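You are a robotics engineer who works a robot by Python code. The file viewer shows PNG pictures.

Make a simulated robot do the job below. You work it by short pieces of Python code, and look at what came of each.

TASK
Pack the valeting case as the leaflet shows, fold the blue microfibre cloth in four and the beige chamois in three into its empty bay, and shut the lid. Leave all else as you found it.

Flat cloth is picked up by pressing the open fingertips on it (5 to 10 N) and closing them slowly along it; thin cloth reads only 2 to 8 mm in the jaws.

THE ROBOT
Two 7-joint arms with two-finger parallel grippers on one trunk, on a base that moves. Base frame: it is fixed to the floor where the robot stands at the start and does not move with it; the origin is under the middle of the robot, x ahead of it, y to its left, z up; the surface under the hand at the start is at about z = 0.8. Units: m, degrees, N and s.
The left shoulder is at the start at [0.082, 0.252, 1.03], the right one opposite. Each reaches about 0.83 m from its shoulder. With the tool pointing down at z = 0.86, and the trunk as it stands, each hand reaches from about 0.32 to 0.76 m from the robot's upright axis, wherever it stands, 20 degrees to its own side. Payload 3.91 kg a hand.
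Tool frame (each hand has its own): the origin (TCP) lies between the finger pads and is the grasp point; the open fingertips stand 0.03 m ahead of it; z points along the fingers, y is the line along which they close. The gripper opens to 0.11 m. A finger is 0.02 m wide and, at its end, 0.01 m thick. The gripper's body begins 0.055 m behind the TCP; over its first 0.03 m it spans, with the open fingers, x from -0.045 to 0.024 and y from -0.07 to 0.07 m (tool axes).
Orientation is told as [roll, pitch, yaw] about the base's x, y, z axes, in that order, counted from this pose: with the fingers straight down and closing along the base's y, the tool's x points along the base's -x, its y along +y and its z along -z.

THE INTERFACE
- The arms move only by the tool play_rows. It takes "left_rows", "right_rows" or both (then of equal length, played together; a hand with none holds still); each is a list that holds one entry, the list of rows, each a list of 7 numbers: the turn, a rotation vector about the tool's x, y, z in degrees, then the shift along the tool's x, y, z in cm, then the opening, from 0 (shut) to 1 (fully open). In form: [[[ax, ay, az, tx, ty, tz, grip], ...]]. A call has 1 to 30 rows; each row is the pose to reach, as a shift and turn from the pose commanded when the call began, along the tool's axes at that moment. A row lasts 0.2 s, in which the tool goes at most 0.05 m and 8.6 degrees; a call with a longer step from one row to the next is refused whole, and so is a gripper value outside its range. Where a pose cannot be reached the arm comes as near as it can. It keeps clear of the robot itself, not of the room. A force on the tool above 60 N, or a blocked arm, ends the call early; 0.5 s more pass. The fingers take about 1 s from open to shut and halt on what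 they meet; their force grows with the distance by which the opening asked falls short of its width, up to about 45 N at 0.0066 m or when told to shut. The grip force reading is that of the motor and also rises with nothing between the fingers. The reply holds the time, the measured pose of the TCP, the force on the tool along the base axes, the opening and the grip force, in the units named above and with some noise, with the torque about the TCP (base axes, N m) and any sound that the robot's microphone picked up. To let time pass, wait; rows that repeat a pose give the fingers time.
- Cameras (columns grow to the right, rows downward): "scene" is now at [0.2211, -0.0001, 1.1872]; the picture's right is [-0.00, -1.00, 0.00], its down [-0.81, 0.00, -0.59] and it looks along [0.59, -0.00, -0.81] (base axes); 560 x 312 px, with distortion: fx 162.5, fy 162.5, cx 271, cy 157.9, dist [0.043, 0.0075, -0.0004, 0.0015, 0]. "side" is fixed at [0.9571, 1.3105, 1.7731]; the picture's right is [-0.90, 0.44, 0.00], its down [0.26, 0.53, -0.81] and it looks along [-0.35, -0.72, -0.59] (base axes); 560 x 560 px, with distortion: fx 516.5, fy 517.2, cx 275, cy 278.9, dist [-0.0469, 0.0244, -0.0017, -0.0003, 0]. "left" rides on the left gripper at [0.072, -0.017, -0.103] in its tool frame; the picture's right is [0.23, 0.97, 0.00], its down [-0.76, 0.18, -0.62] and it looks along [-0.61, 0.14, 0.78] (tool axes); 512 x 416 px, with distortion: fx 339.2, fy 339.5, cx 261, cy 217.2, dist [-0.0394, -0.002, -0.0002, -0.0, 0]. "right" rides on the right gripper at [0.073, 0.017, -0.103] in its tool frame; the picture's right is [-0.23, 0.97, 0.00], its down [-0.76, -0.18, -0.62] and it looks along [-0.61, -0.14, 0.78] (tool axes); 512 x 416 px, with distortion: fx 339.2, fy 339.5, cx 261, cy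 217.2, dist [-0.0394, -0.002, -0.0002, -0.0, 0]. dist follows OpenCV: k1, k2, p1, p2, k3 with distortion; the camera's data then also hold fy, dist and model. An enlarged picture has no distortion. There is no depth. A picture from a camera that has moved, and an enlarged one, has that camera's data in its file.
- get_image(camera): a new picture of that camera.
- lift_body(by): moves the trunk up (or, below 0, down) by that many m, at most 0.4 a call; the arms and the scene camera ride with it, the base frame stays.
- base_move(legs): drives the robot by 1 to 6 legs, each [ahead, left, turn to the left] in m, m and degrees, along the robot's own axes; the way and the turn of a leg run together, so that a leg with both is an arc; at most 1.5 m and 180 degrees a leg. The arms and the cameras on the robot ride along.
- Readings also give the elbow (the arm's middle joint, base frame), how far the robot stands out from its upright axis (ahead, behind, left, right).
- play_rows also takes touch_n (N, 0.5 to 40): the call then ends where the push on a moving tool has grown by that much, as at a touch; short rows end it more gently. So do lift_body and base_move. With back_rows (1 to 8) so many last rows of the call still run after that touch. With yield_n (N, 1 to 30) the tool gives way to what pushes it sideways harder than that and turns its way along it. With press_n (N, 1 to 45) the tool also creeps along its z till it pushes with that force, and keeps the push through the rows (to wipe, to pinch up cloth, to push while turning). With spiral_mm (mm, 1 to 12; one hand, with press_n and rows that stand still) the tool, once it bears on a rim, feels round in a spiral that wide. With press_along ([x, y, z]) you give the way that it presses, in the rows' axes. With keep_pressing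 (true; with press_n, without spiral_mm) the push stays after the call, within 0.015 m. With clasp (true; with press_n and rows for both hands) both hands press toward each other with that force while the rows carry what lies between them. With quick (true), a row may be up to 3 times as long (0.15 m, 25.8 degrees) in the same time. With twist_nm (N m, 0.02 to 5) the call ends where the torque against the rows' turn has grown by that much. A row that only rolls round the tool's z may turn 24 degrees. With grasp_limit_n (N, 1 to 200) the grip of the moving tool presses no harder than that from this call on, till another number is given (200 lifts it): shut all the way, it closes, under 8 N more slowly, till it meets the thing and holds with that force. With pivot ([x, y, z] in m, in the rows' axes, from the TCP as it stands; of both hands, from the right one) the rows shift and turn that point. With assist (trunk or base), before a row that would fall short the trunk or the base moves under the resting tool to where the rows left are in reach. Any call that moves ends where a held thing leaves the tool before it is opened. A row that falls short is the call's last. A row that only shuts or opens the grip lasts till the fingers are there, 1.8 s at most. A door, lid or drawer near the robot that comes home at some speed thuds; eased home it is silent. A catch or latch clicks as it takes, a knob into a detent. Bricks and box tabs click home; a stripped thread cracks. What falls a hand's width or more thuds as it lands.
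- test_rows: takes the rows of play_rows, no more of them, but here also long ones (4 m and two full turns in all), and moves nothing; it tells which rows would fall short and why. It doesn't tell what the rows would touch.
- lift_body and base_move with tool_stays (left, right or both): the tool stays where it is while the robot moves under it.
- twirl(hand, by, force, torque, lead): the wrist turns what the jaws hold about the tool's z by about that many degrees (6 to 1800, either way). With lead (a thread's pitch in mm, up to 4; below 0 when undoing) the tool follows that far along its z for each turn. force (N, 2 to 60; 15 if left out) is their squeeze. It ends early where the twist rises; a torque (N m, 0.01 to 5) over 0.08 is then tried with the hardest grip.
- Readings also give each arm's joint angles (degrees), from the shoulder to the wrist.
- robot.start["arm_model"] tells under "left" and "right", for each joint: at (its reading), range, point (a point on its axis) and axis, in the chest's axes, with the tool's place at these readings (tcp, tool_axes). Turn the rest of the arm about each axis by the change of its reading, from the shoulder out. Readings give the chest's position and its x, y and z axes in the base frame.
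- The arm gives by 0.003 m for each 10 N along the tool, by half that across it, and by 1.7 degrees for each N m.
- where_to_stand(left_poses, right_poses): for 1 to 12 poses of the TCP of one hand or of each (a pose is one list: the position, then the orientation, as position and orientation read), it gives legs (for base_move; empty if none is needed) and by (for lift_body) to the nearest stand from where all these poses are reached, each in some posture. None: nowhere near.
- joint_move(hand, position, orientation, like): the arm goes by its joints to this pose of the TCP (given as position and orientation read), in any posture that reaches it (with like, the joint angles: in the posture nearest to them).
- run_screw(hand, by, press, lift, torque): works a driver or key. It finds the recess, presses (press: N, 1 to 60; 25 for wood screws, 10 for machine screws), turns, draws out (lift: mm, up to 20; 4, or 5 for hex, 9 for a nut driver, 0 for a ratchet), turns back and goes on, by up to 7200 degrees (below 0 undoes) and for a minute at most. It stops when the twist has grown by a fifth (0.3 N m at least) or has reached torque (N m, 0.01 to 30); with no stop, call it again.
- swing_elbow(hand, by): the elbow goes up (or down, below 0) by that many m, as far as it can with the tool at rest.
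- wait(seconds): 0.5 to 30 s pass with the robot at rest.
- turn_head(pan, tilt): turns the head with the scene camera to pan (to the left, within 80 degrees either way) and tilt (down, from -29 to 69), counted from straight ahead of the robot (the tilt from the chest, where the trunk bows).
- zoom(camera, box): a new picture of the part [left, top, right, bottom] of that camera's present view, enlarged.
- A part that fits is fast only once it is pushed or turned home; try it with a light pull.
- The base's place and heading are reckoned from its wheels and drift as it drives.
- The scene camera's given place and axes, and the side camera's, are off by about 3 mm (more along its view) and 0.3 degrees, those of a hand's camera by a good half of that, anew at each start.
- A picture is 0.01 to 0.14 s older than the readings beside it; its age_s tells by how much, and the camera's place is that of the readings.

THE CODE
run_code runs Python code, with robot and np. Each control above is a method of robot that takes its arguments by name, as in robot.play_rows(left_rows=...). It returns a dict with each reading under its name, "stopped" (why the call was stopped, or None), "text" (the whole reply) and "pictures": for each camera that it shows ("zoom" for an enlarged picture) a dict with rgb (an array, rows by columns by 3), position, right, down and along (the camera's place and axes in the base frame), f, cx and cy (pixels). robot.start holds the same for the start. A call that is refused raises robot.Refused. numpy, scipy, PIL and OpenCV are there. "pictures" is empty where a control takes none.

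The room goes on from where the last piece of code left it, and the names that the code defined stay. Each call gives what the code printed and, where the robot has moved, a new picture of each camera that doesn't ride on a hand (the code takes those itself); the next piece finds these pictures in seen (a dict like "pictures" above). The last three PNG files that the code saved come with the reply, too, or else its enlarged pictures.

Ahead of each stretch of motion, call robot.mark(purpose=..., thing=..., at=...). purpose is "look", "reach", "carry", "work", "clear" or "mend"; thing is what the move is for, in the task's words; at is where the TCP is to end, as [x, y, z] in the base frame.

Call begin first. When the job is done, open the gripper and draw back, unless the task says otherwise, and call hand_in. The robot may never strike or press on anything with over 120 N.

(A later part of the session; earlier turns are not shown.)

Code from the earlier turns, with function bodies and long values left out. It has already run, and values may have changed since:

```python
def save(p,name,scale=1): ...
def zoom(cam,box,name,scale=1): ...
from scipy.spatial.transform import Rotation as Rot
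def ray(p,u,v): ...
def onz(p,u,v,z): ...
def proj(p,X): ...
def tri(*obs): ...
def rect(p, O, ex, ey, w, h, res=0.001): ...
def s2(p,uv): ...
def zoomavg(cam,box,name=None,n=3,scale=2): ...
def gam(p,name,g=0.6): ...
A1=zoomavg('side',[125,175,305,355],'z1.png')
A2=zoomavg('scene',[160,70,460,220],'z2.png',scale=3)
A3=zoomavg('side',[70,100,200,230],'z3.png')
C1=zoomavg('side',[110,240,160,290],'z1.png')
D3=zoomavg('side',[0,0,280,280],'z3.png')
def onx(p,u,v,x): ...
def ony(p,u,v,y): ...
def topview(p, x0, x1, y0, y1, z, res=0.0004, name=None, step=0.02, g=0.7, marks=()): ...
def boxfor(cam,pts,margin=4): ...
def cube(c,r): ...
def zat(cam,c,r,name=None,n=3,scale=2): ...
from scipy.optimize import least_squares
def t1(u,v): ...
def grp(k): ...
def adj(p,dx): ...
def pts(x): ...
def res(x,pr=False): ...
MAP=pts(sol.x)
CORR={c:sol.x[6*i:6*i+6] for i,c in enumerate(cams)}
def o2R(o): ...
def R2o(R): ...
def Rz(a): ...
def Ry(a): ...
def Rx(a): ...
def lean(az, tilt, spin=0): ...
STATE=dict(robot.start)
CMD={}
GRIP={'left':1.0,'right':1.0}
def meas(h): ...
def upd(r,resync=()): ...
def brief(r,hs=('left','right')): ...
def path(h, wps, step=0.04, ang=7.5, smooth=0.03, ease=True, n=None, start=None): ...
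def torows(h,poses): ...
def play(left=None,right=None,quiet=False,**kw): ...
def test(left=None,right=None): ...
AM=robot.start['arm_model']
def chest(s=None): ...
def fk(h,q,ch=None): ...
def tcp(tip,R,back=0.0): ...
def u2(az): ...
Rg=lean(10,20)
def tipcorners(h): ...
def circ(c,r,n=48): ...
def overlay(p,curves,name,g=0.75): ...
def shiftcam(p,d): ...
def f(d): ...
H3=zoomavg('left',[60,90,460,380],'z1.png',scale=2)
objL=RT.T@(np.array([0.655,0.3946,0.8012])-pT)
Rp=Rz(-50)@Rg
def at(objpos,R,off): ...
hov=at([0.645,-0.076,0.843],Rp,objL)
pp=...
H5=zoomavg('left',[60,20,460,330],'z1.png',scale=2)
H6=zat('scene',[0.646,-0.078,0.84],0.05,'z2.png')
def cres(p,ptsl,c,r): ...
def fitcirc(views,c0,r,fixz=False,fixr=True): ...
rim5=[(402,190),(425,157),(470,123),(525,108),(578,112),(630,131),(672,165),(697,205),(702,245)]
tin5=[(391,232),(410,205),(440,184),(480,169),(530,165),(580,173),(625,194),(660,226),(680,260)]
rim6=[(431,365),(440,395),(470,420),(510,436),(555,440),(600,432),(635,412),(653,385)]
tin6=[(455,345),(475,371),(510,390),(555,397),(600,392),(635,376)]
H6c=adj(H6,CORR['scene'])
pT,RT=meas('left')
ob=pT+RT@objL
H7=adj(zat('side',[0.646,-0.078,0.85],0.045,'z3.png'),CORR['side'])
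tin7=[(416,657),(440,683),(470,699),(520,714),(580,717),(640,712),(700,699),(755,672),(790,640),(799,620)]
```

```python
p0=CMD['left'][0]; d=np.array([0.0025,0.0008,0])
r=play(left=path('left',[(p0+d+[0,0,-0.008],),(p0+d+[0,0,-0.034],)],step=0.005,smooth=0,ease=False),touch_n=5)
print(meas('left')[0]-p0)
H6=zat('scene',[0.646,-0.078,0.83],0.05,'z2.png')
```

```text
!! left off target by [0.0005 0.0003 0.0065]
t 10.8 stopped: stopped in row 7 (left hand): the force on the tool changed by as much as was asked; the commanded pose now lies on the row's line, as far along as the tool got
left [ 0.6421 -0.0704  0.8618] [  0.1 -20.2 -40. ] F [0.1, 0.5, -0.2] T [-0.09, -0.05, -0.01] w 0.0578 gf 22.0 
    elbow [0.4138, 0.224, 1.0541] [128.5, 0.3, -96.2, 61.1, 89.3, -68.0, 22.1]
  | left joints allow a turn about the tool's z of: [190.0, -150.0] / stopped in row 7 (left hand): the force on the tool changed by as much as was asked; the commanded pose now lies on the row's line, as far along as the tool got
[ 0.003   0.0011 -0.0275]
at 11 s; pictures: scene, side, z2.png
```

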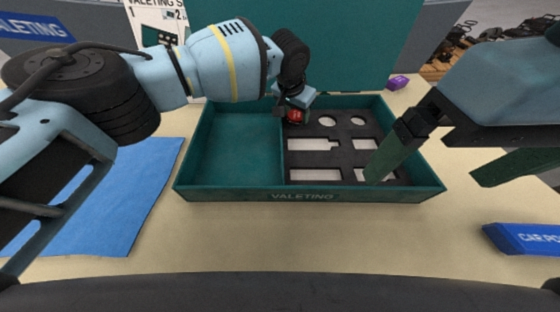

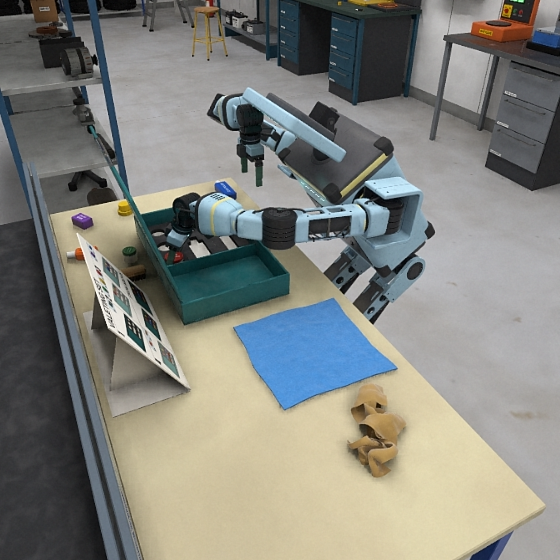

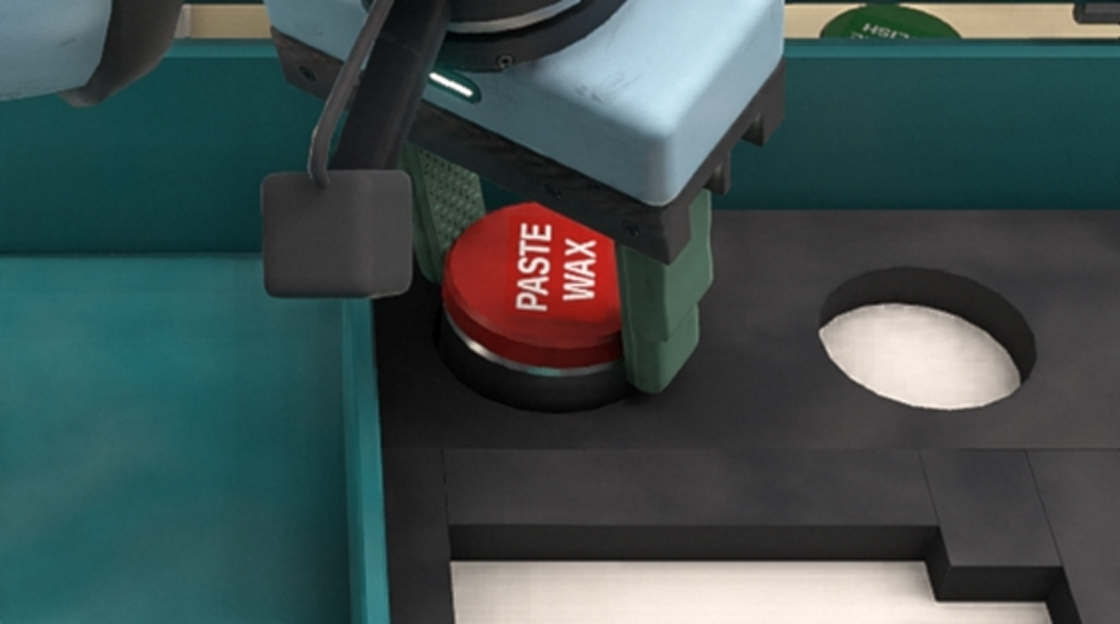

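```python
def jac(h,q,ch):
    m=AM[h]; T=np.eye(4); P=[];A=[]
    for i in range(7):
        a=np.array(m['axis'][i]); a=a/np.linalg.norm(a); p=np.array(m['point'][i])
        P.append(T[:3,:3]@p+T[:3,3]); A.append(T[:3,:3]@a)
        th=np.radians(q[i]-m['at'][i]); K=np.array([[0,-a[2],a[1]],[a[2],0,-a[0]],[-a[1],a[0],0]])
        Rm=np.eye(3)+np.sin(th)*K+(1-np.cos(th))*K@K; E=np.eye(4); E[:3,:3]=Rm; E[:3,3]=p-Rm@p; T=T@E
    c,C=ch; t=c+C@(T[:3,:3]@np.array(m['tcp'])+T[:3,3]); R=C@T[:3,:3]@np.array(m['tool_axes']).T
    P=np.array(P)@C.T+c; A=np.array(A)@C.T
    return t,R,P,np.vstack([np.cross(A,t-P).T,A.T])
def ik(h,p,R,q0,ch=None,it=40,W=None):
    ch=ch or chest(); q=np.array(q0,float); lim=np.array(AM[h]['range'])
    for i in range(it):
        t,Rc,P,J=jac(h,q,ch); e=np.r_[p-t,Rot.from_matrix(R@Rc.T).as_rotvec()]
        if np.linalg.norm(e[:3])<2e-4 and np.linalg.norm(e[3:])<2e-3: break
        w=np.ones(7) if W is None else np.array(W,float)
        for k in range(3):
            dq=np.degrees(w*(J.T@np.linalg.solve((J*w)@J.T+1e-4*np.eye(6),e)))
            dq*=min(1,12/np.abs(dq).max()); bad=((q+dq<lim[:,0]+1)&(dq<0))|((q+dq>lim[:,1]-1)&(dq>0))
            if not bad.any(): break
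            w[bad]=1e-4
        q=np.clip(q+dq,lim[:,0],lim[:,1])
    return q,float(np.linalg.norm(e[:3])+0.1*np.linalg.norm(e[3:])),P
q=[132.0,53.7,-102.5,83.3,82.1,-69.4,42.1]
for p,R,g in pp: q,e,P=ik('left',p,R,q)
print(q,e,P[3],' actual [131.3, 0.3, -95.5, 61.4, 91.4, -69.9, 22.1] [0.4131, 0.224, 1.07]')
def wts(left=(),right=()):
    kw={}
    if len(left): kw['left_poses']=[[*map(float,p),*map(float,R2o(R))] for p,R in left]
    if len(right): kw['right_poses']=[[*map(float,p),*map(float,R2o(R))] for p,R in right]
    return robot.where_to_stand(**kw)['text'].replace('\n',' ')
for P in ([0.9,-0.27,0.84],[0.92,-0.1,0.84],[0.95,0.0,0.84],[0.95,0.05,0.84],[1.05,-0.2,0.84],[1.1,-0.3,0.84],[1.2,-0.4,0.84]):
    print(P,'R',wts(right=[(P,lean(90,0))]),'| L',wts(left=[(P,lean(90,0))]))
```

```text
[130.9677   0.2476 -94.9792  61.2784  91.0833 -70.3697  21.9888] 2.533107655783463e-06 [0.4129 0.2236 1.0686]  actual [131.3, 0.3, -95.5, 61.4, 91.4, -69.9, 22.1] [0.4131, 0.224, 1.07]
[0.9, -0.27, 0.84] R legs: [[0.6, -0.75, 0.0], [0.0, 0.0, 90.0]] by: 0.0 | L legs: [[0.525, -0.9, 0.0]] by: 0.0
[0.92, -0.1, 0.84] R legs: None by: None | L legs: [[0.75, -0.9, 0.0]] by: 0.0
[0.95, 0.0, 0.84] R legs: None by: None | L legs: None by: None
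[0.95, 0.05, 0.84] R legs: None by: None | L legs: None by: None
[1.05, -0.2, 0.84] R legs: [[0.6, -0.75, 0.0], [0.0, 0.0, 90.0]] by: 0.0 | L legs: [[0.75, -0.9, 0.0]] by: 0.0
[1.1, -0.3, 0.84] R legs: [[0.6, -0.75, 0.0], [0.0, 0.0, 90.0]] by: 0.0 | L legs: [[0.675, -0.9, 0.0]] by: 0.0
[1.2, -0.4, 0.84] R legs: [[0.6, -0.75, 0.0], [0.0, 0.0, 90.0]] by: 0.0 | L legs: [[0.675, -0.9, 0.0]] by: 0.0
at 11 s; pictures: scene, side
```

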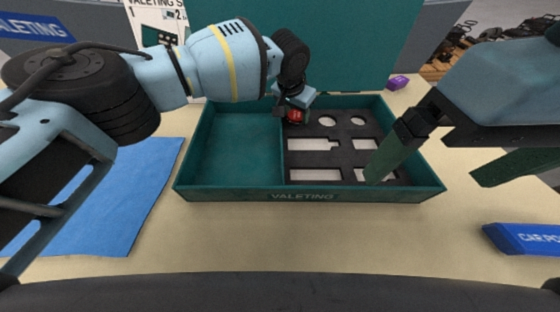

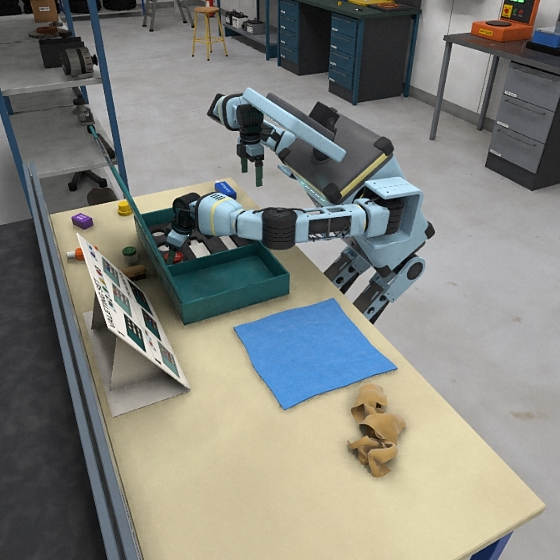

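```python
p0,Rc=CMD['left']
homeL=(np.array([0.40,0.20,1.04]),lean(0,5))
robot.mark(purpose='clear',thing='red paste wax tin',at=list(homeL[0]))
GRIP['left']=0.62
pp=[(p0,Rc,0.62)]+path('left',[(p0-0.05*Rc[:,2]+[0,0,0.01],),(p0+[-0.08,0.07,0.12],),(homeL[0],homeL[1],0.7)])
r=play(left=pp)
H6=zat('scene',[0.646,-0.078,0.83],0.05,'z2.png')
A1c=adj(A1,CORR['side']);A2c=adj(A2,CORR['scene']);A3c=adj(A3,CORR['side'])
print('lid bottom inner',ony(A2c,265,152,0.207),ony(A2c,1279,152,-0.345),ony(A1c,364,778,0.207),ony(A1c,348,780,0.207))
print('lid top',ony(A3c,168,232,-0.345),ony(A3c,190,227,-0.345),ony(A3c,520,878,0.207),ony(A3c,550,868,0.207))
```

```text
t 14.1 stopped: None
left [0.4005 0.2001 1.0411] [-0.1 -4.8 -0.2] F [0.0, -0.3, 0.2] T [0.06, -0.01, 0.0] w 0.0768 gf 0.1 
    elbow [0.2851, 0.4839, 1.1601] [156.4, 49.1, -88.7, 121.5, 117.2, -99.0, 74.5]
  | left joints allow a turn about the tool's z of: [250.0, -100.0]
lid bottom inner [0.6998 0.207  0.8963] [ 0.7027 -0.345   0.8938] [0.7017 0.207  0.8899] [0.7089 0.207  0.8913]
lid top [ 0.7933 -0.345   1.2129] [ 0.7854 -0.345   1.2135] [0.7946 0.207  1.2116] [0.7863 0.207  1.2127]
at 14 s; pictures: scene, side, z2.png
```

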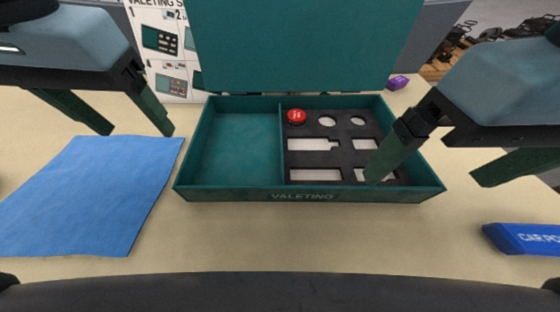

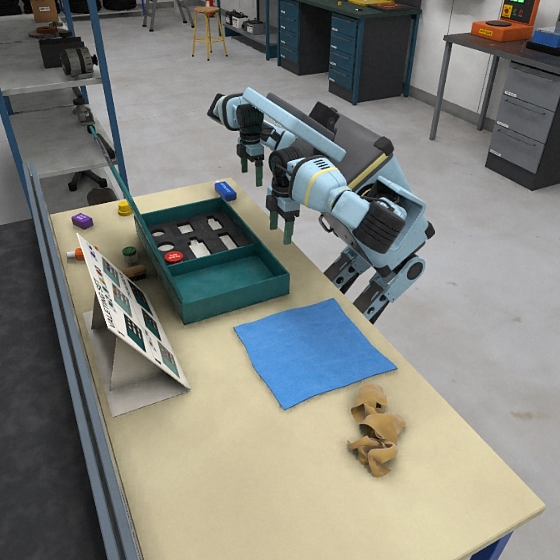

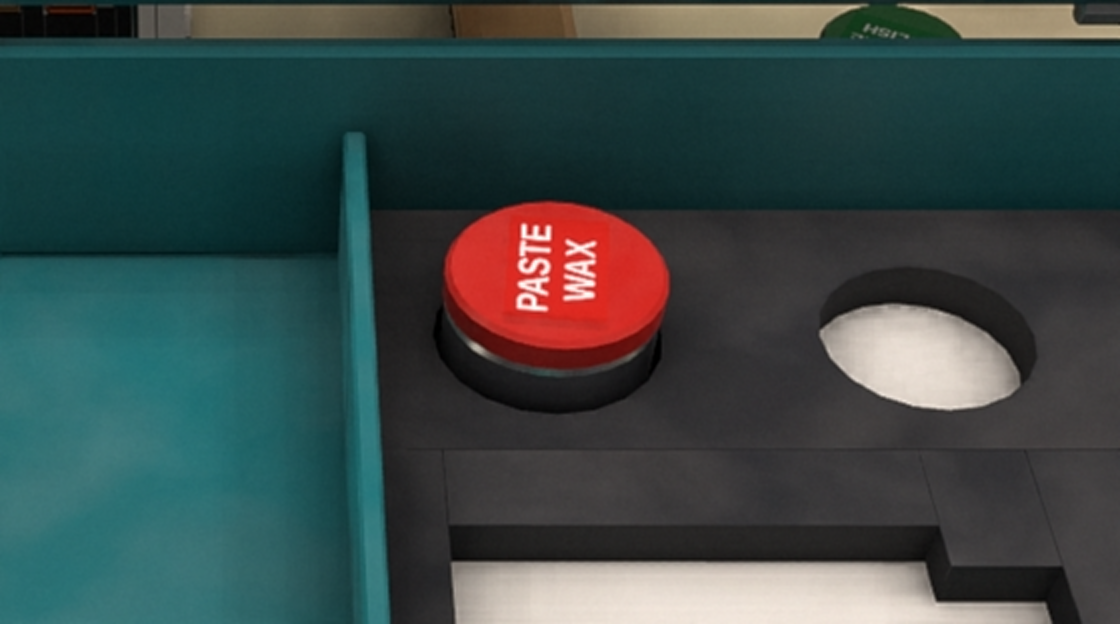

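```python
ZT=0.801
def sz(c,r,name=None): return adj(zat('side',c,r,name),CORR['side'])
def scz(c,r,name=None): return adj(zat('scene',c,r,name),CORR['scene'])
K1=sz([0.9,-0.27,0.82],0.05,'z1.png')
K2=sz([0.707,-0.51,0.82],0.035,'z2.png')
K3=sz([0.29,-0.49,0.82],0.06,'z3.png')
C1c=adj(C1,CORR['side'])
gb=[(318,478),(345,503),(390,519),(440,523),(500,516),(560,492),(600,463),(620,428)]
gt=[(271,250),(290,205),(340,170),(400,152),(460,146),(520,155),(565,176),(584,205)]
x,e=fitcirc([(C1c,gb)],[0.765,-0.18,ZT],0.023,True,False); print('green bottom',x,e)
for z in(0.84,0.845,0.85): print('green top',fitcirc([(C1c,gt)],[0.765,-0.18,z],0.023,True,False))
print('green label',tri((C1c,425,222),(adj(H6,CORR['scene']),893,38)))
for z in (0.835,0.84,0.845): print('brush top edge',onz(C1c,712,541,z),onz(C1c,205,668,z),onz(C1c,758,635,z),onz(C1c,300,752,z))
print('brush bristle',onz(C1c,775,866,ZT),onz(C1c,570,920,ZT))
```

```text
green bottom [ 0.7666 -0.1924  0.801   0.0226] 0.00026959845888437084
green top (array([ 0.7667, -0.1904,  0.84  ,  0.0227]), 0.0004292808211676484)
green top (array([ 0.7678, -0.1823,  0.845 ,  0.0226]), 0.0004269703030110594)
green top (array([ 0.7688, -0.1743,  0.85  ,  0.0225]), 0.00042465964121450595)
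green label (array([ 0.7665, -0.1938,  0.8395]), [0.0005, 0.0005])
brush top edge [ 0.7479 -0.0978  0.835 ] [ 0.8204 -0.0979  0.835 ] [ 0.7479 -0.0715  0.835 ] [ 0.8129 -0.0715  0.835 ]
brush top edge [ 0.749  -0.0902  0.84  ] [ 0.8211 -0.0904  0.84  ] [ 0.7491 -0.0641  0.84  ] [ 0.8137 -0.0641  0.84  ]
brush top edge [ 0.7502 -0.0827  0.845 ] [ 0.8219 -0.0828  0.845 ] [ 0.7502 -0.0567  0.845 ] [ 0.8144 -0.0567  0.845 ]
brush bristle [ 0.7527 -0.0637  0.801 ] [ 0.7822 -0.0636  0.801 ]
at 14 s; pictures: z1.png, z2.png, z3.png
```

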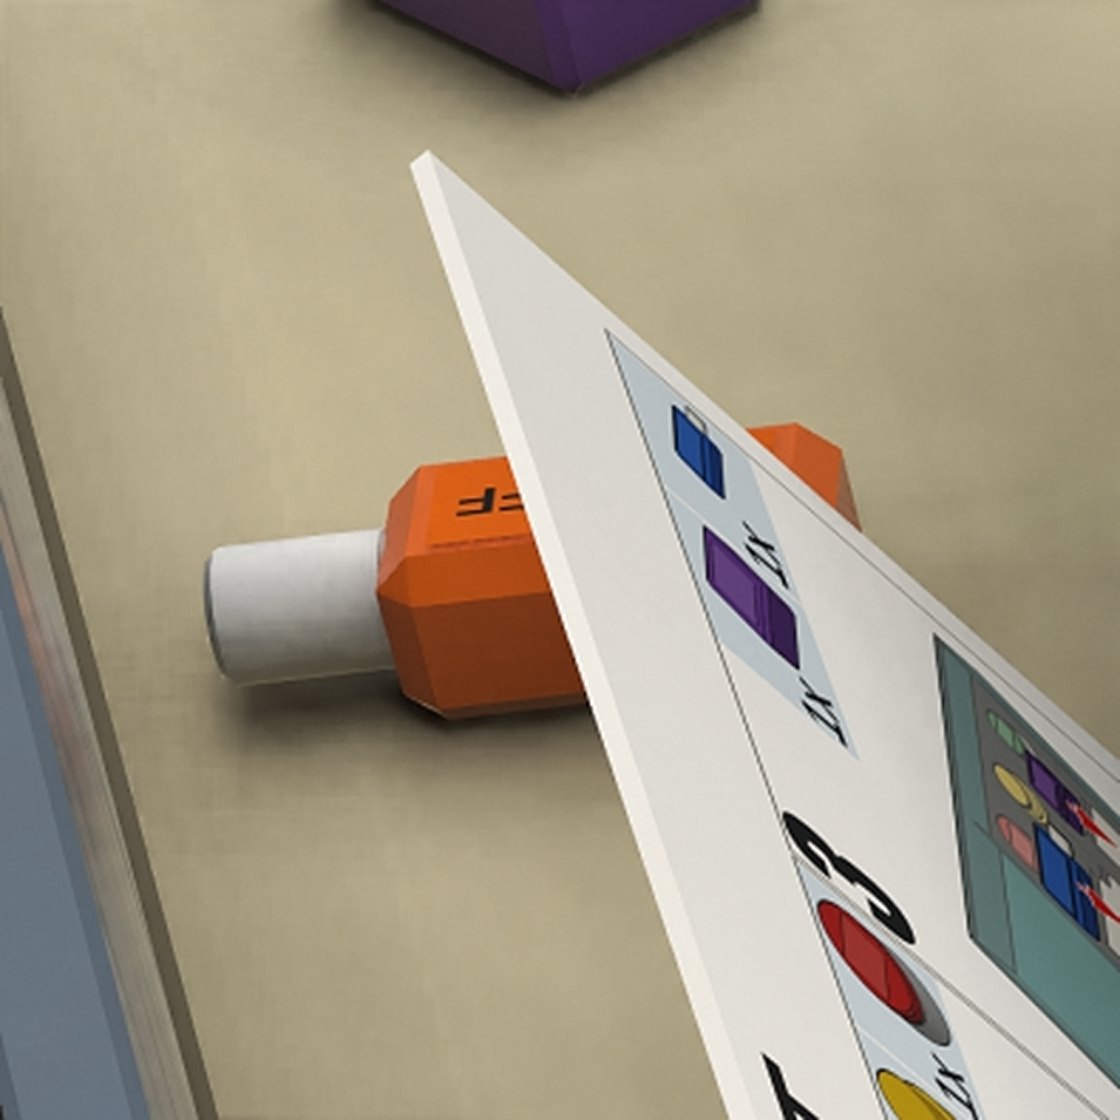

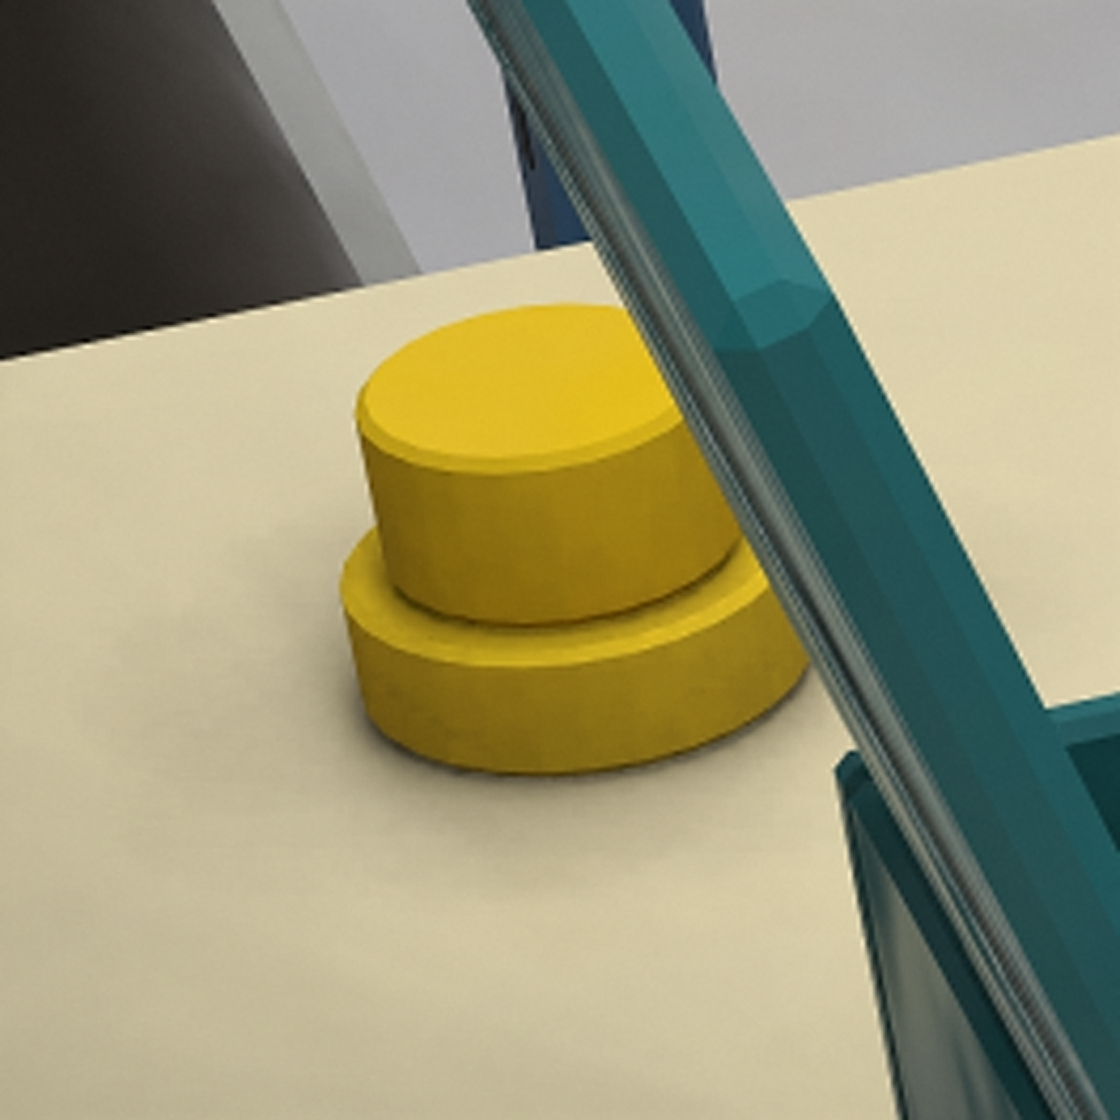

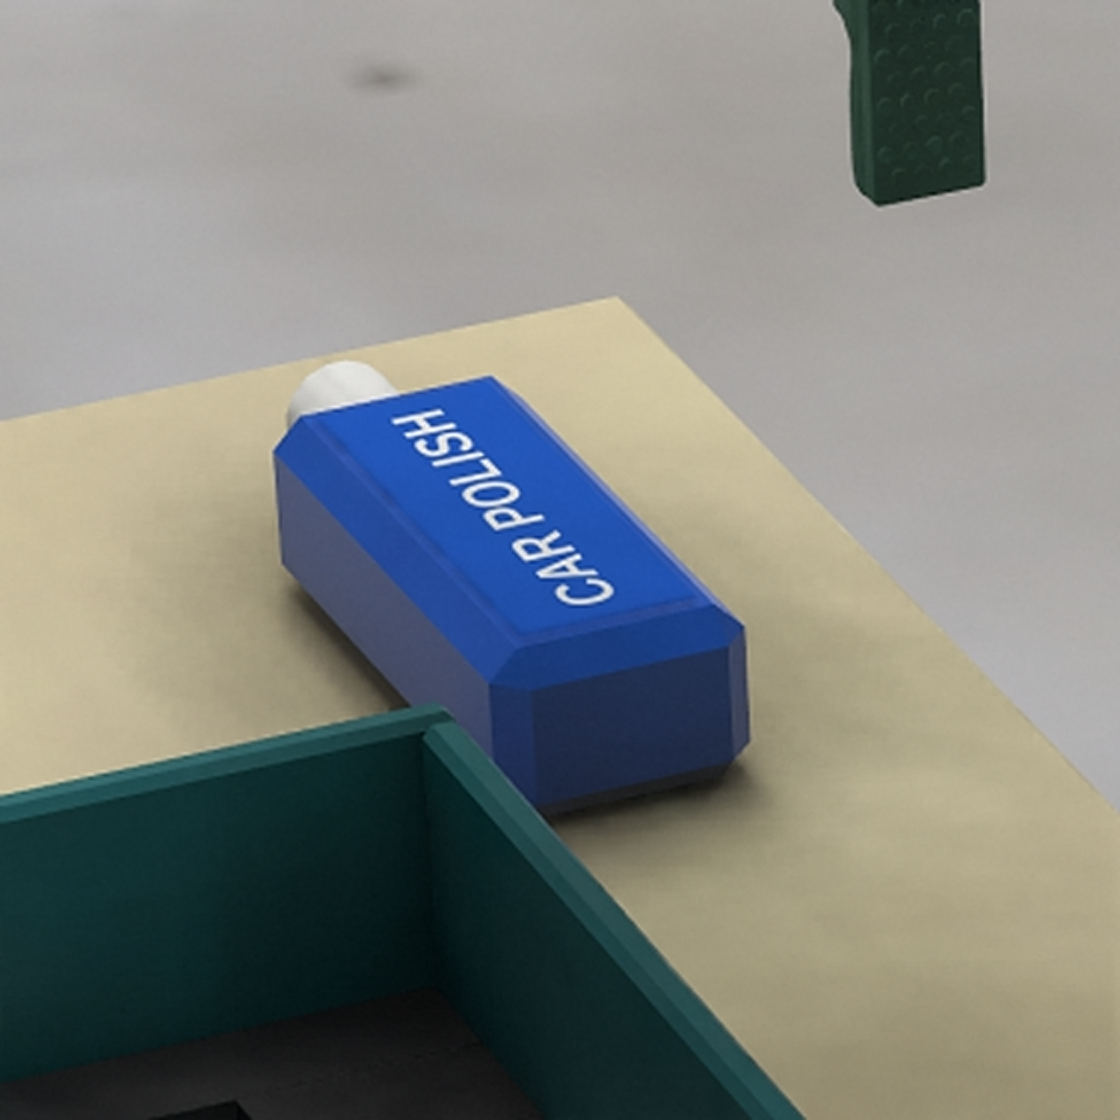

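```python
def box(lo,hi): lo=np.array(lo,float);hi=np.array(hi,float); return ((lo+hi)/2,np.eye(3),(hi-lo)/2)
def slab(a,b,y0,y1,t):
    a=np.array([a[0],(y0+y1)/2,a[1]]);b=np.array([b[0],(y0+y1)/2,b[1]]); e=(b-a); L=np.linalg.norm(e); e/=L
    return ((a+b)/2,np.stack([np.cross([0,1,0],e),[0,1,0],e],1),np.array([t/2,(y1-y0)/2,L/2]))
OBS={'lid':slab((0.7055,0.888),(0.790,1.213),-0.346,0.208,0.009),
'handle':slab((0.790,1.213),(0.798,1.245),-0.135,0.0,0.012),
'wall_far':box([0.698,-0.345,0.8],[0.707,0.207,0.877]),'wall_near':box([0.374,-0.345,0.8],[0.383,0.207,0.877]),
'wall_r':box([0.374,-0.345,0.8],[0.707,-0.336,0.877]),'wall_l':box([0.374,0.198,0.8],[0.707,0.207,0.877]),
'divider':box([0.374,-0.026,0.8],[0.707,-0.019,0.862]),'foam':box([0.374,-0.345,0.8],[0.707,-0.02,0.8255]),
'panel':box([0.98,-0.655,0.7],[1.02,1.06,1.018]),'table':box([0.225,-0.645,0.76],[0.98,1.056,0.801]),
'leaflet':slab((0.767,0.8),(0.918,1.064),0.025,0.447,0.008)}
def gridpts(lo,hi,n): return np.stack(np.meshgrid(*[np.linspace(a,b,k) for a,b,k in zip(lo,hi,n)]),-1).reshape(-1,3)
def toolpts(h,w):
    s=1 if h=='right' else -1
    parts={'housing':gridpts([-0.024,-0.063,-0.115],[0.024,0.063,-0.055],[3,9,4]),'darkbox':gridpts([-0.047,-0.022,-0.11],[-0.02,0.022,-0.06],[2,3,3]),
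    'cam':gridpts([0.058,s*0.017-0.024,-0.135],[0.103,s*0.017+0.024,-0.09],[3,3,3])}
    f=[]
    for b in(-1,1):
        f.append(gridpts([-0.01,b*w/2,0.005],[0.01,b*(w/2+0.01),0.03],[2,2,4])); f.append(gridpts([-0.012,b*w/2,-0.055],[0.012,b*(w/2+0.016),0.005],[2,2,7]))
    parts['finger']=np.vstack(f); return parts
TP={}
def sdf(o,X):
    c,R,hs=o; d=np.abs((X-c)@R)-hs
    return np.linalg.norm(np.maximum(d,0),axis=1)+np.minimum(d.max(1),0)
def armpts(h,t,R,P,w):
    key=(h,round(w,3))
    if key not in TP: TP[key]=toolpts(h,w)
    X=[];rad=[];nm=[]
    for k,v in TP[key].items(): X.append(t+v@R.T); rad+=[0]*len(v); nm+=[k]*len(v)
    if P is not None:
        for a,b,r_,k,n in((P[1],P[3],0.062,'upper',7),(P[3],P[5],0.060,'fore',8),(P[5],t-0.12*R[:,2],0.045,'wrist',3)):
            X.append(np.linspace(a,b,n)); rad+=[r_]*n; nm+=[k]*n
    else:
        X.append(np.array([t-0.19*R[:,2],t-0.13*R[:,2]])); rad+=[0.06,0.045]; nm+=['wrist']*2
    return np.vstack(X),np.array(rad),np.array(nm)
def clear(h,t,R,P,w=0.06,skip=(),T=None,fingers=True):
    X,rad,nm=armpts(h,t,R,P,w); best=(9,'','')
    if T is not None: X=X@T[0].T+T[1]
    for k,o in OBS.items():
        if k in skip: continue
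        d=sdf(o,X)-rad
        if k in('table','foam') or not fingers: d=np.where(nm=='finger',9,d)
        i=d.argmin()
        if d[i]<best[0]: best=(round(float(d[i]),3),str(nm[i]),k)
    return best
CH0=chest(robot.start)
def chestat(x,y,hd,dz=0): return (np.array([x,y,dz])+Rz(hd)@CH0[0], Rz(hd)@CH0[1])
def simpath(h,poses,q,ch,verbose=False,w=None,T=None):
    worst=(9,'','');emax=0; q=np.array(q,float); wi=0; out=[]
    for i,(p,R,g) in enumerate(poses):
        q,e,P=ik(h,p,R,q,ch); c=clear(h,p,R,P,w if w else g*0.11,T=T); emax=max(emax,e); out.append(c)
        if verbose: print(i,p,c,round(e,4),np.round(q),np.round(P[3],3))
        if c[0]<worst[0]: worst=c; wi=i
    return q,worst+(wi,),round(emax,4),P[3]
qR0=robot.start['right_joint angles']
def homeR(x,y,hd,dz=0): return (np.array([x,y,dz])+Rz(hd)@np.array([0.3215,-0.1777,1.0379]),lean(hd,0))
import time; t0=time.time()
for by in(-0.78,-0.85,-0.92):
  for dz in(0,0.1):
    ch=chestat(0.6,by,90,dz); hp=homeR(0.6,by,90,dz); resu=[]
    for az in(105,120,135,150,165,180):
      for tl in(20,30,40):
        R=lean(az,tl); tip=np.array([0.7666,-0.193,0.822])
        pp=path('right',[([0.87,-0.42,0.97],lean((az+90)/2,tl),0.55),(tcp(tip,R,0.06),R),(tcp(tip,R),)],start=hp,step=0.05,ang=10)
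        q,wc,e,el=simpath('right',pp[3:],qR0,ch,w=0.06)
        if e<0.002: resu.append((wc[0],az,tl,wc[1:],np.round(el,2)))
    resu.sort(key=lambda a:-a[0]); print(by,dz,resu[:4])
print(time.time()-t0)
```

```text
-0.78 0 [(-0.049, 105, 20, ('upper', 'panel', 6), array([ 1.05, -0.43,  1.03])), (-0.054, 120, 20, ('upper', 'panel', 6), array([ 1.06, -0.43,  1.02])), (-0.058, 135, 20, ('upper', 'panel', 6), array([ 1.06, -0.44,  1.02]))]
-0.78 0.1 []
-0.85 0 [(-0.051, 105, 20, ('upper', 'panel', 6), array([ 1.01, -0.48,  1.03])), (-0.057, 105, 30, ('fore', 'panel', 6), array([ 1.04, -0.49,  1.02])), (-0.057, 120, 20, ('upper', 'panel', 6), array([ 1.02, -0.48,  1.02])), (-0.063, 120, 30, ('fore', 'panel', 6), array([ 1.05, -0.5 ,  1.01]))]
-0.85 0.1 [(-0.006, 120, 20, ('fore', 'lid', 7), array([ 1.01, -0.48,  1.08])), (-0.02, 120, 30, ('fore', 'panel', 7), array([ 1.04, -0.5 ,  1.08])), (-0.027, 105, 20, ('fore', 'lid', 6), array([ 1.01, -0.47,  1.09]))]
-0.92 0 [(-0.04, 105, 20, ('upper', 'panel', 7), array([ 0.96, -0.52,  1.03])), (-0.061, 105, 30, ('upper', 'panel', 7), array([ 0.99, -0.54,  1.02])), (-0.068, 105, 40, ('fore', 'panel', 7), array([ 1.02, -0.55,  1.01])), (-0.068, 120, 30, ('upper', 'panel', 7), array([ 1.  , -0.54,  1.01]))]
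-0.92 0.1 [(-0.011, 105, 30, ('fore', 'lid', 7), array([ 0.98, -0.54,  1.08])), (-0.013, 120, 30, ('fore', 'panel', 8), array([ 0.99, -0.54,  1.07])), (-0.019, 105, 40, ('fore', 'panel', 8), array([ 1.01, -0.55,  1.07])), (-0.026, 105, 20, ('fore', 'lid', 6), array([ 0.95, -0.52,  1.08]))]
6.534861326217651
at 14 s; pictures: none, as the robot has not moved
```

```python
def nullsweep(h,p,R,q0,ch,step=8,n=30):
    q0,e,P=ik(h,p,R,q0,ch,it=80)
    if e>0.002: return []
    lim=np.array(AM[h]['range']); out=[(q0,P)]
    for sg in(1,-1):
        q=q0.copy(); prev=None
        for i in range(n):
            J=jac(h,q,ch)[3]; v=np.linalg.svd(J)[2][-1]
            v=v*np.sign(v[2])*sg if prev is None else v*np.sign(v@prev); prev=v
            q=q+v*step
            if (q<lim[:,0]+2).any() or (q>lim[:,1]-2).any(): break
            q,e,P=ik(h,p,R,q,ch)
            if e>0.002: break
            out.append((q,P))
    return out
def chestat2(x,y,hd,dz=0,bow=34.1): return (np.array([x,y,dz])+Rz(hd)@CH0[0], Rz(hd)@Ry(bow))
qmid=[131,45,-95,75,-85,70,-40]
def bestpose(h,p,R,ch,w,q0s):
    b=None
    for q0 in q0s:
        for q,P in nullsweep(h,p,R,q0,ch,step=10,n=14):
            c=clear(h,p,R,P,w,fingers=False)
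            if b is None or c[0]>b[0][0]: b=(c,np.round(q),np.round(P[3],2))
    return b
t0=time.time()
for by,dz,bow in((-0.78,0,34),(-0.85,0,34),(-0.78,0.1,34),(-0.78,0.1,18),(-0.78,0.2,34),(-0.78,0.2,3),(-0.85,0.2,3)):
    ch=chestat2(0.6,by,90,dz,bow); print('---',by,dz,bow)
    for nm,tip,opts in(('green',[0.7666,-0.193,0.822],[(135,30),(120,40),(165,25)]),('brush',[0.81,-0.077,0.822],[(180,15),(180,25)])):
        for az,tl in opts:
            R=lean(az,tl); print(nm,az,tl,bestpose('right',tcp(tip,R),R,ch,0.06,[qR0]))
print(time.time()-t0)
```

```text
--- -0.78 0 34
green 135 30 ((0.02, 'fore', 'panel'), array([ 158.,   37., -140.,  107.,  -77.,   29., -167.]), array([ 1.04, -0.46,  1.17]))
green 120 40 ((0.012, 'fore', 'panel'), array([ 159.,   39., -143.,  117., -125.,   26., -109.]), array([ 1.04, -0.46,  1.17]))
green 165 25 None
brush 180 15 None
brush 180 25 None
--- -0.85 0 34
green 135 30 None
green 120 40 ((0.016, 'housing', 'lid'), array([ 156.,   31., -144.,  101., -104.,   18., -128.]), array([ 1.01, -0.5 ,  1.17]))
green 165 25 None
brush 180 15 None
brush 180 25 None
--- -0.78 0.1 34
green 135 30 ((0.021, 'housing', 'lid'), array([ 141.,   38., -135.,  104.,  -98.,   25., -155.]), array([ 1.04, -0.43,  1.19]))
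green 120 40 ((0.016, 'housing', 'lid'), array([ 142.,   38., -140.,  112., -148.,   28.,  -95.]), array([ 1.04, -0.43,  1.19]))
green 165 25 None
brush 180 15 None
brush 180 25 None
--- -0.78 0.1 18
green 135 30 ((0.021, 'fore', 'panel'), array([ 121.,   41., -130.,  104., -101.,   29., -155.]), array([ 1.05, -0.43,  1.18]))
green 120 40 ((0.016, 'housing', 'lid'), array([ 125.,   38., -141.,  112., -151.,   28.,  -92.]), array([ 1.04, -0.43,  1.2 ]))
green 165 25 None
brush 180 15 None
brush 180 25 None
--- -0.78 0.2 34
green 135 30 ((0.021, 'housing', 'lid'), array([ 119.,   39., -122.,   94., -113.,   27., -154.]), array([ 1.04, -0.43,  1.19]))
green 120 40 ((0.016, 'housing', 'lid'), array([ 118.,   40., -126.,  102., -158.,   30., -100.]), array([ 1.05, -0.43,  1.18]))
green 165 25 None
brush 180 15 None
brush 180 25 None
--- -0.78 0.2 3
green 135 30 ((0.021, 'housing', 'lid'), array([  84.,   40., -118.,   94., -115.,   28., -156.]), array([ 1.05, -0.43,  1.18]))
green 120 40 ((0.016, 'housing', 'lid'), array([  86.,   40., -127.,  101., -161.,   30.,  -97.]), array([ 1.05, -0.43,  1.19]))
green 165 25 None
brush 180 15 None
brush 180 25 None
--- -0.85 0.2 3
green 135 30 None
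green 120 40 ((0.016, 'housing', 'lid'), array([  81.,   35., -117.,   85., -139.,   23., -122.]), array([ 1.02, -0.49,  1.17]))
green 165 25 None
brush 180 15 None
brush 180 25 None
0.7133159637451172
at 14 s; pictures: none, as the robot has not moved
```

```python
robot.mark(purpose='reach',thing='green chrome polish tin behind the lid',at=[0.78,-0.205,0.85])
r=robot.lift_body(by=0.17); upd(r,('left','right')); print(r['text'])
```

```text
time_s: 16.8
left_position: [0.4009, 0.1997, 1.2098]
left_orientation: [0.0, -4.7, -0.2]
left_force: [0.1, 0.0, 0.2]
left_ft_torque: [0.01, 0.01, 0.01]
left_gripper_width: 0.0768
left_finger_force: 0.2
left_joint angles: [117.9, 43.3, -65.0, 114.4, 105.6, -113.9, 75.0]
left_elbow: [0.2971, 0.4609, 1.26]
right_position: [0.3221, -0.1776, 1.2061]
right_orientation: [-0.4, 0.3, 0.0]
right_force: [-0.1, -0.2, 0.4]
right_ft_torque: [0.02, -0.02, 0.0]
right_gripper_width: 0.11
right_finger_force: 0.1
right_joint angles: [116.1, 40.9, -59.2, 125.4, -62.5, 115.0, -87.8]
right_elbow: [0.306, -0.451, 1.2562]
trunk travel left (down, up): [-0.462, 0.053]
robot x, y, heading: [0.003, -0.0036, -0.1]
stands out: [0.44, 0.28, 0.54, 0.53]
chest position: [0.0232, 0.0001, 1.2123]
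chest axes: [[0.9473, 0.0, -0.3203], [0.0, 1.0, 0.0], [0.3203, 0.0, 0.9473]]
head pan, tilt: [-0.1, 53.6]
at 17 s; pictures: scene, side
```

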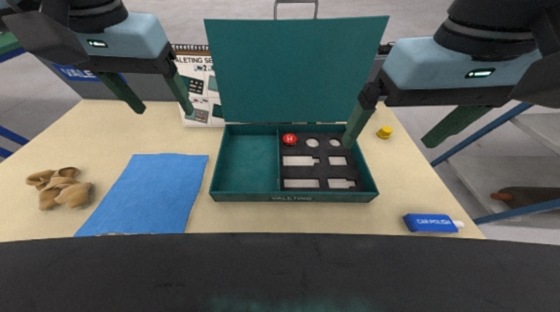

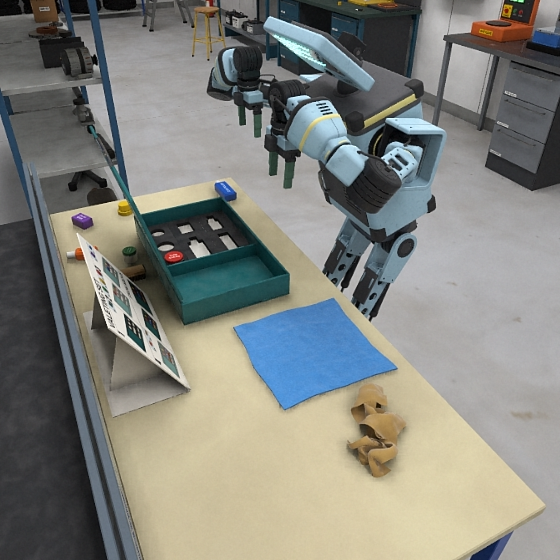

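```python
E1=zoomavg('scene',[380,90,560,250],'z1.png')
E2=zoomavg('scene',[200,0,400,100],'z2.png')
print(E1['position'],E1['along'])
```

```text
[ 0.1481 -0.0001  1.3761] [ 0.5925 -0.0009 -0.8056]
at 17 s; pictures: z1.png, z2.png
```

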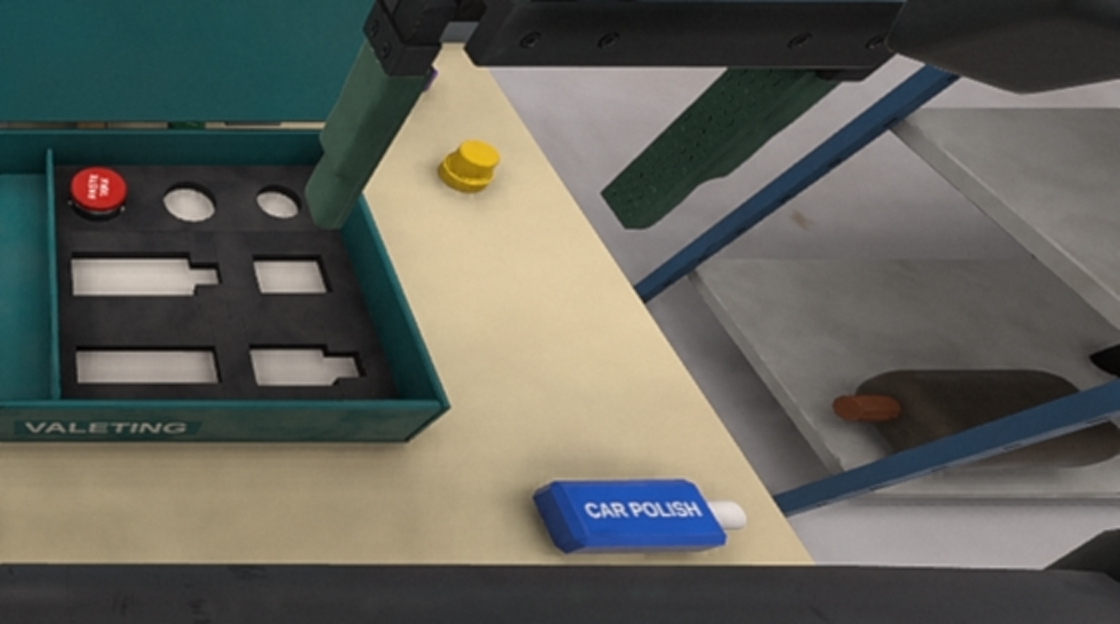

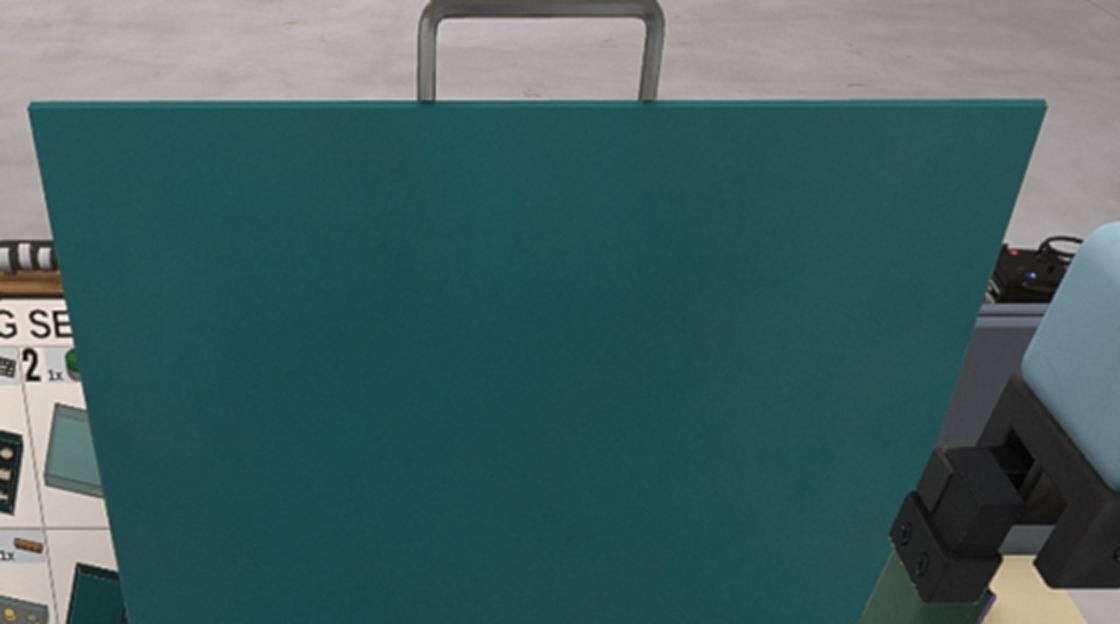

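```python
def vline(*obs_):
    A=[];b=[]
    for p,u,v in obs_:
        o,d=ray(p,u,v); n=np.array([-d[1],d[0]]); n/=np.linalg.norm(n); A.append(n); b.append(n@o[:2])
    return np.linalg.lstsq(np.array(A),np.array(b),rcond=None)[0]
print('posts',vline((E1,1110,400),(D3,470,560)),vline((E1,930,80),(D3,55,560)))
print('handle',[onx(E2,u,v,x) for u,v,x in((427,100,0.788),(648,100,0.788),(540,8,0.802))])
OBS['handle']=slab((0.790,1.213),(0.804,1.268),-0.135,0.0,0.012)
CH1=chest(); qR1=STATE['right_joint angles']; qL1=STATE['left_joint angles']; pR1=meas('right')[0]
def chestat(x,y,hd): return (np.array([x,y,0])+Rz(hd)@CH1[0], Rz(hd)@CH1[1])
def homeR(x,y,hd): return (np.array([x,y,0])+Rz(hd)@pR1,lean(hd,0))
def baseclear(x,y,hd,L=0.30,W=0.28):
    legs=np.array([[a,b,0] for a in(0.25,0.31,0.89,0.95) for b in(-0.62,-0.56)])
    return round(float(sdf((np.array([x,y,0]),Rz(hd),np.array([L,W,1])),legs).min()),3)
def quick(h,wps,start,q,ch,w=0.06,step=0.06,ang=14):
    pp=path(h,wps,start=start,step=step,ang=ang,ease=False)
    for p,R,g in pp[:-1]: q,e,P=ik(h,p,R,q,ch,it=6)
    p,R,g=pp[-1]; q,e,P=ik(h,p,R,q,ch); return q,e,P,clear(h,p,R,P,w,fingers=False)
t0=time.time()
for stand in((0.6,-0.75,90),(0.6,-0.85,90),(0.62,-0.87,110),(0.6,-0.9,135),(0.7,-0.9,135),(0.7,-0.92,160),(0.8,-0.92,180),(0.7,-0.92,180)):
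    ch=chestat(*stand); hp=homeR(*stand); print('---',stand,baseclear(*stand))
    for nm,tip,opts in(('green',[0.7666,-0.193,0.822],[(a,t,s) for a in(120,135,160,180) for t in(22,35) for s in(0,-180)]),('brush',[0.80,-0.077,0.822],[(180,t,s) for t in(10,20) for s in(0,-180)])):
        resu=[]
        for az,tl,sp in opts:
            R=lean(az,tl,sp)
            q,e,P,c=quick('right',[([0.8,-0.5,1.1],lean(az,tl,(stand[2]-az+sp)/2)),(tcp(tip,R,0.08),R),(tcp(tip,R),)],hp,qR1,ch)
            if e<0.002: resu.append((c,az,tl,sp,np.round(P[3],2),np.round(q)))
        resu.sort(key=lambda a:-a[0][0])
        for a in resu[:2]: print(nm,a)
print(time.time()-t0)
```

```text
posts [ 0.5421 -1.5394] [ 1.0535 -1.5315]
handle [array([ 0.788 , -0.0133,  1.2152]), array([ 0.788 , -0.1335,  1.2152]), array([ 0.802 , -0.0719,  1.2499])]
--- (0.6, -0.75, 90) 0.01
green ((0.0, 'fore', 'panel'), 135, 22, 0, array([ 1.04, -0.45,  1.1 ]), array([  87.,   40.,  -89.,   91., -111.,   55., -171.]))
green ((-0.014, 'fore', 'panel'), 180, 22, -180, array([ 1.02, -0.45,  1.08]), array([ 81.,  35., -75.,  75., -93.,  69., -56.]))
--- (0.6, -0.85, 90) 0.01
green ((0.001, 'cam', 'lid'), 180, 22, -180, array([ 0.88, -0.49,  1.1 ]), array([ 89.,   9., -72.,  21., -88.,  74., -85.]))
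green ((-0.002, 'housing', 'lid'), 120, 22, 0, array([ 0.97, -0.52,  1.09]), array([  87.,   26.,  -84.,   64., -110.,   57., -170.]))
--- (0.62, -0.87, 110) 0.041
green ((0.012, 'fore', 'panel'), 135, 35, 0, array([ 1.04, -0.47,  1.16]), array([ 100.,   60., -114.,   87., -100.,   24., -170.]))
green ((0.001, 'cam', 'lid'), 180, 22, -180, array([ 0.98, -0.46,  1.1 ]), array([ 80.,  48., -71.,  62., -85.,  67., -64.]))
--- (0.6, -0.9, 135) 0.103
green ((0.027, 'housing', 'lid'), 135, 35, 0, array([ 0.95, -0.43,  1.26]), array([  -3.,  104.,  -36.,   97., -110.,   -4., -149.]))
green ((0.022, 'fore', 'lid'), 160, 35, 0, array([ 0.87, -0.39,  1.27]), array([ -34.,  118.,  -26.,   83., -128.,  -35., -137.]))
brush ((-0.027, 'fore', 'lid'), 180, 10, -180, array([ 0.79, -0.37,  1.12]), array([ 85.,  56., -94.,  11., -59.,  74., -96.]))
--- (0.7, -0.9, 135) 0.052
green ((0.033, 'fore', 'panel'), 160, 35, 0, array([ 0.92, -0.37,  1.28]), array([ -40.,  125.,  -14.,   88., -118.,  -26., -139.]))
green ((0.017, 'fore', 'lid'), 180, 35, 0, array([ 0.87, -0.36,  1.26]), array([ -51.,  134.,  -19.,   76., -123.,  -48., -141.]))
brush ((0.012, 'cam', 'lid'), 180, 20, -180, array([ 0.89, -0.37,  1.12]), array([ 84.,  55., -82.,  21., -62.,  70., -88.]))
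brush ((-0.0, 'cam', 'lid'), 180, 10, -180, array([ 0.88, -0.37,  1.12]), array([ 85.,  54., -79.,  26., -78.,  72., -78.]))
--- (0.7, -0.92, 160) 0.067
green ((0.027, 'housing', 'lid'), 135, 35, 0, array([ 0.99, -0.44,  1.23]), array([  93.,  121., -124.,  102., -107.,    7., -162.]))
green ((0.017, 'fore', 'lid'), 160, 35, 0, array([ 0.86, -0.37,  1.28]), array([  24.,  108.,  -90.,   89., -120.,  -35., -145.]))
brush ((-0.063, 'fore', 'lid'), 180, 10, 0, array([ 0.77, -0.34,  1.19]), array([ -64.,  108.,  -28.,   40., -143.,  -59., -114.]))
--- (0.8, -0.92, 180) 0.02
green ((-0.004, 'fore', 'panel'), 180, 22, -180, array([ 0.99, -0.46,  1.08]), array([ 135.,  147., -112.,   84.,  -91.,   70.,  -62.]))
green ((-0.041, 'fore', 'lid'), 180, 35, 0, array([ 0.8 , -0.34,  1.26]), array([  40.,  105., -128.,   78., -115.,  -58., -152.]))
brush ((0.012, 'cam', 'lid'), 180, 20, -180, array([ 0.86, -0.38,  1.06]), array([ 164.,  127.,  -91.,   35., -125.,   89.,  -91.]))
brush ((-0.0, 'cam', 'lid'), 180, 10, -180, array([ 0.86, -0.38,  1.06]), array([ 162.,  127., -100.,   42., -126.,   88.,  -82.]))
--- (0.7, -0.92, 180) 0.02
green ((-0.051, 'fore', 'lid'), 120, 35, 0, array([ 0.64, -0.34,  1.24]), array([169.,  78.,  82., 101., 122.,  61.,  38.]))
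green ((-0.053, 'fore', 'lid'), 180, 35, 0, array([ 0.68, -0.34,  1.18]), array([168.,  91.,  71.,  67.,  88.,  85.,  22.]))
brush ((-0.064, 'fore', 'lid'), 180, 10, 0, array([ 0.73, -0.35,  1.14]), array([147., 102.,  99.,  22.,  57.,  72.,  61.]))
3.7824110984802246
at 17 s; pictures: none, as the robot has not moved
```

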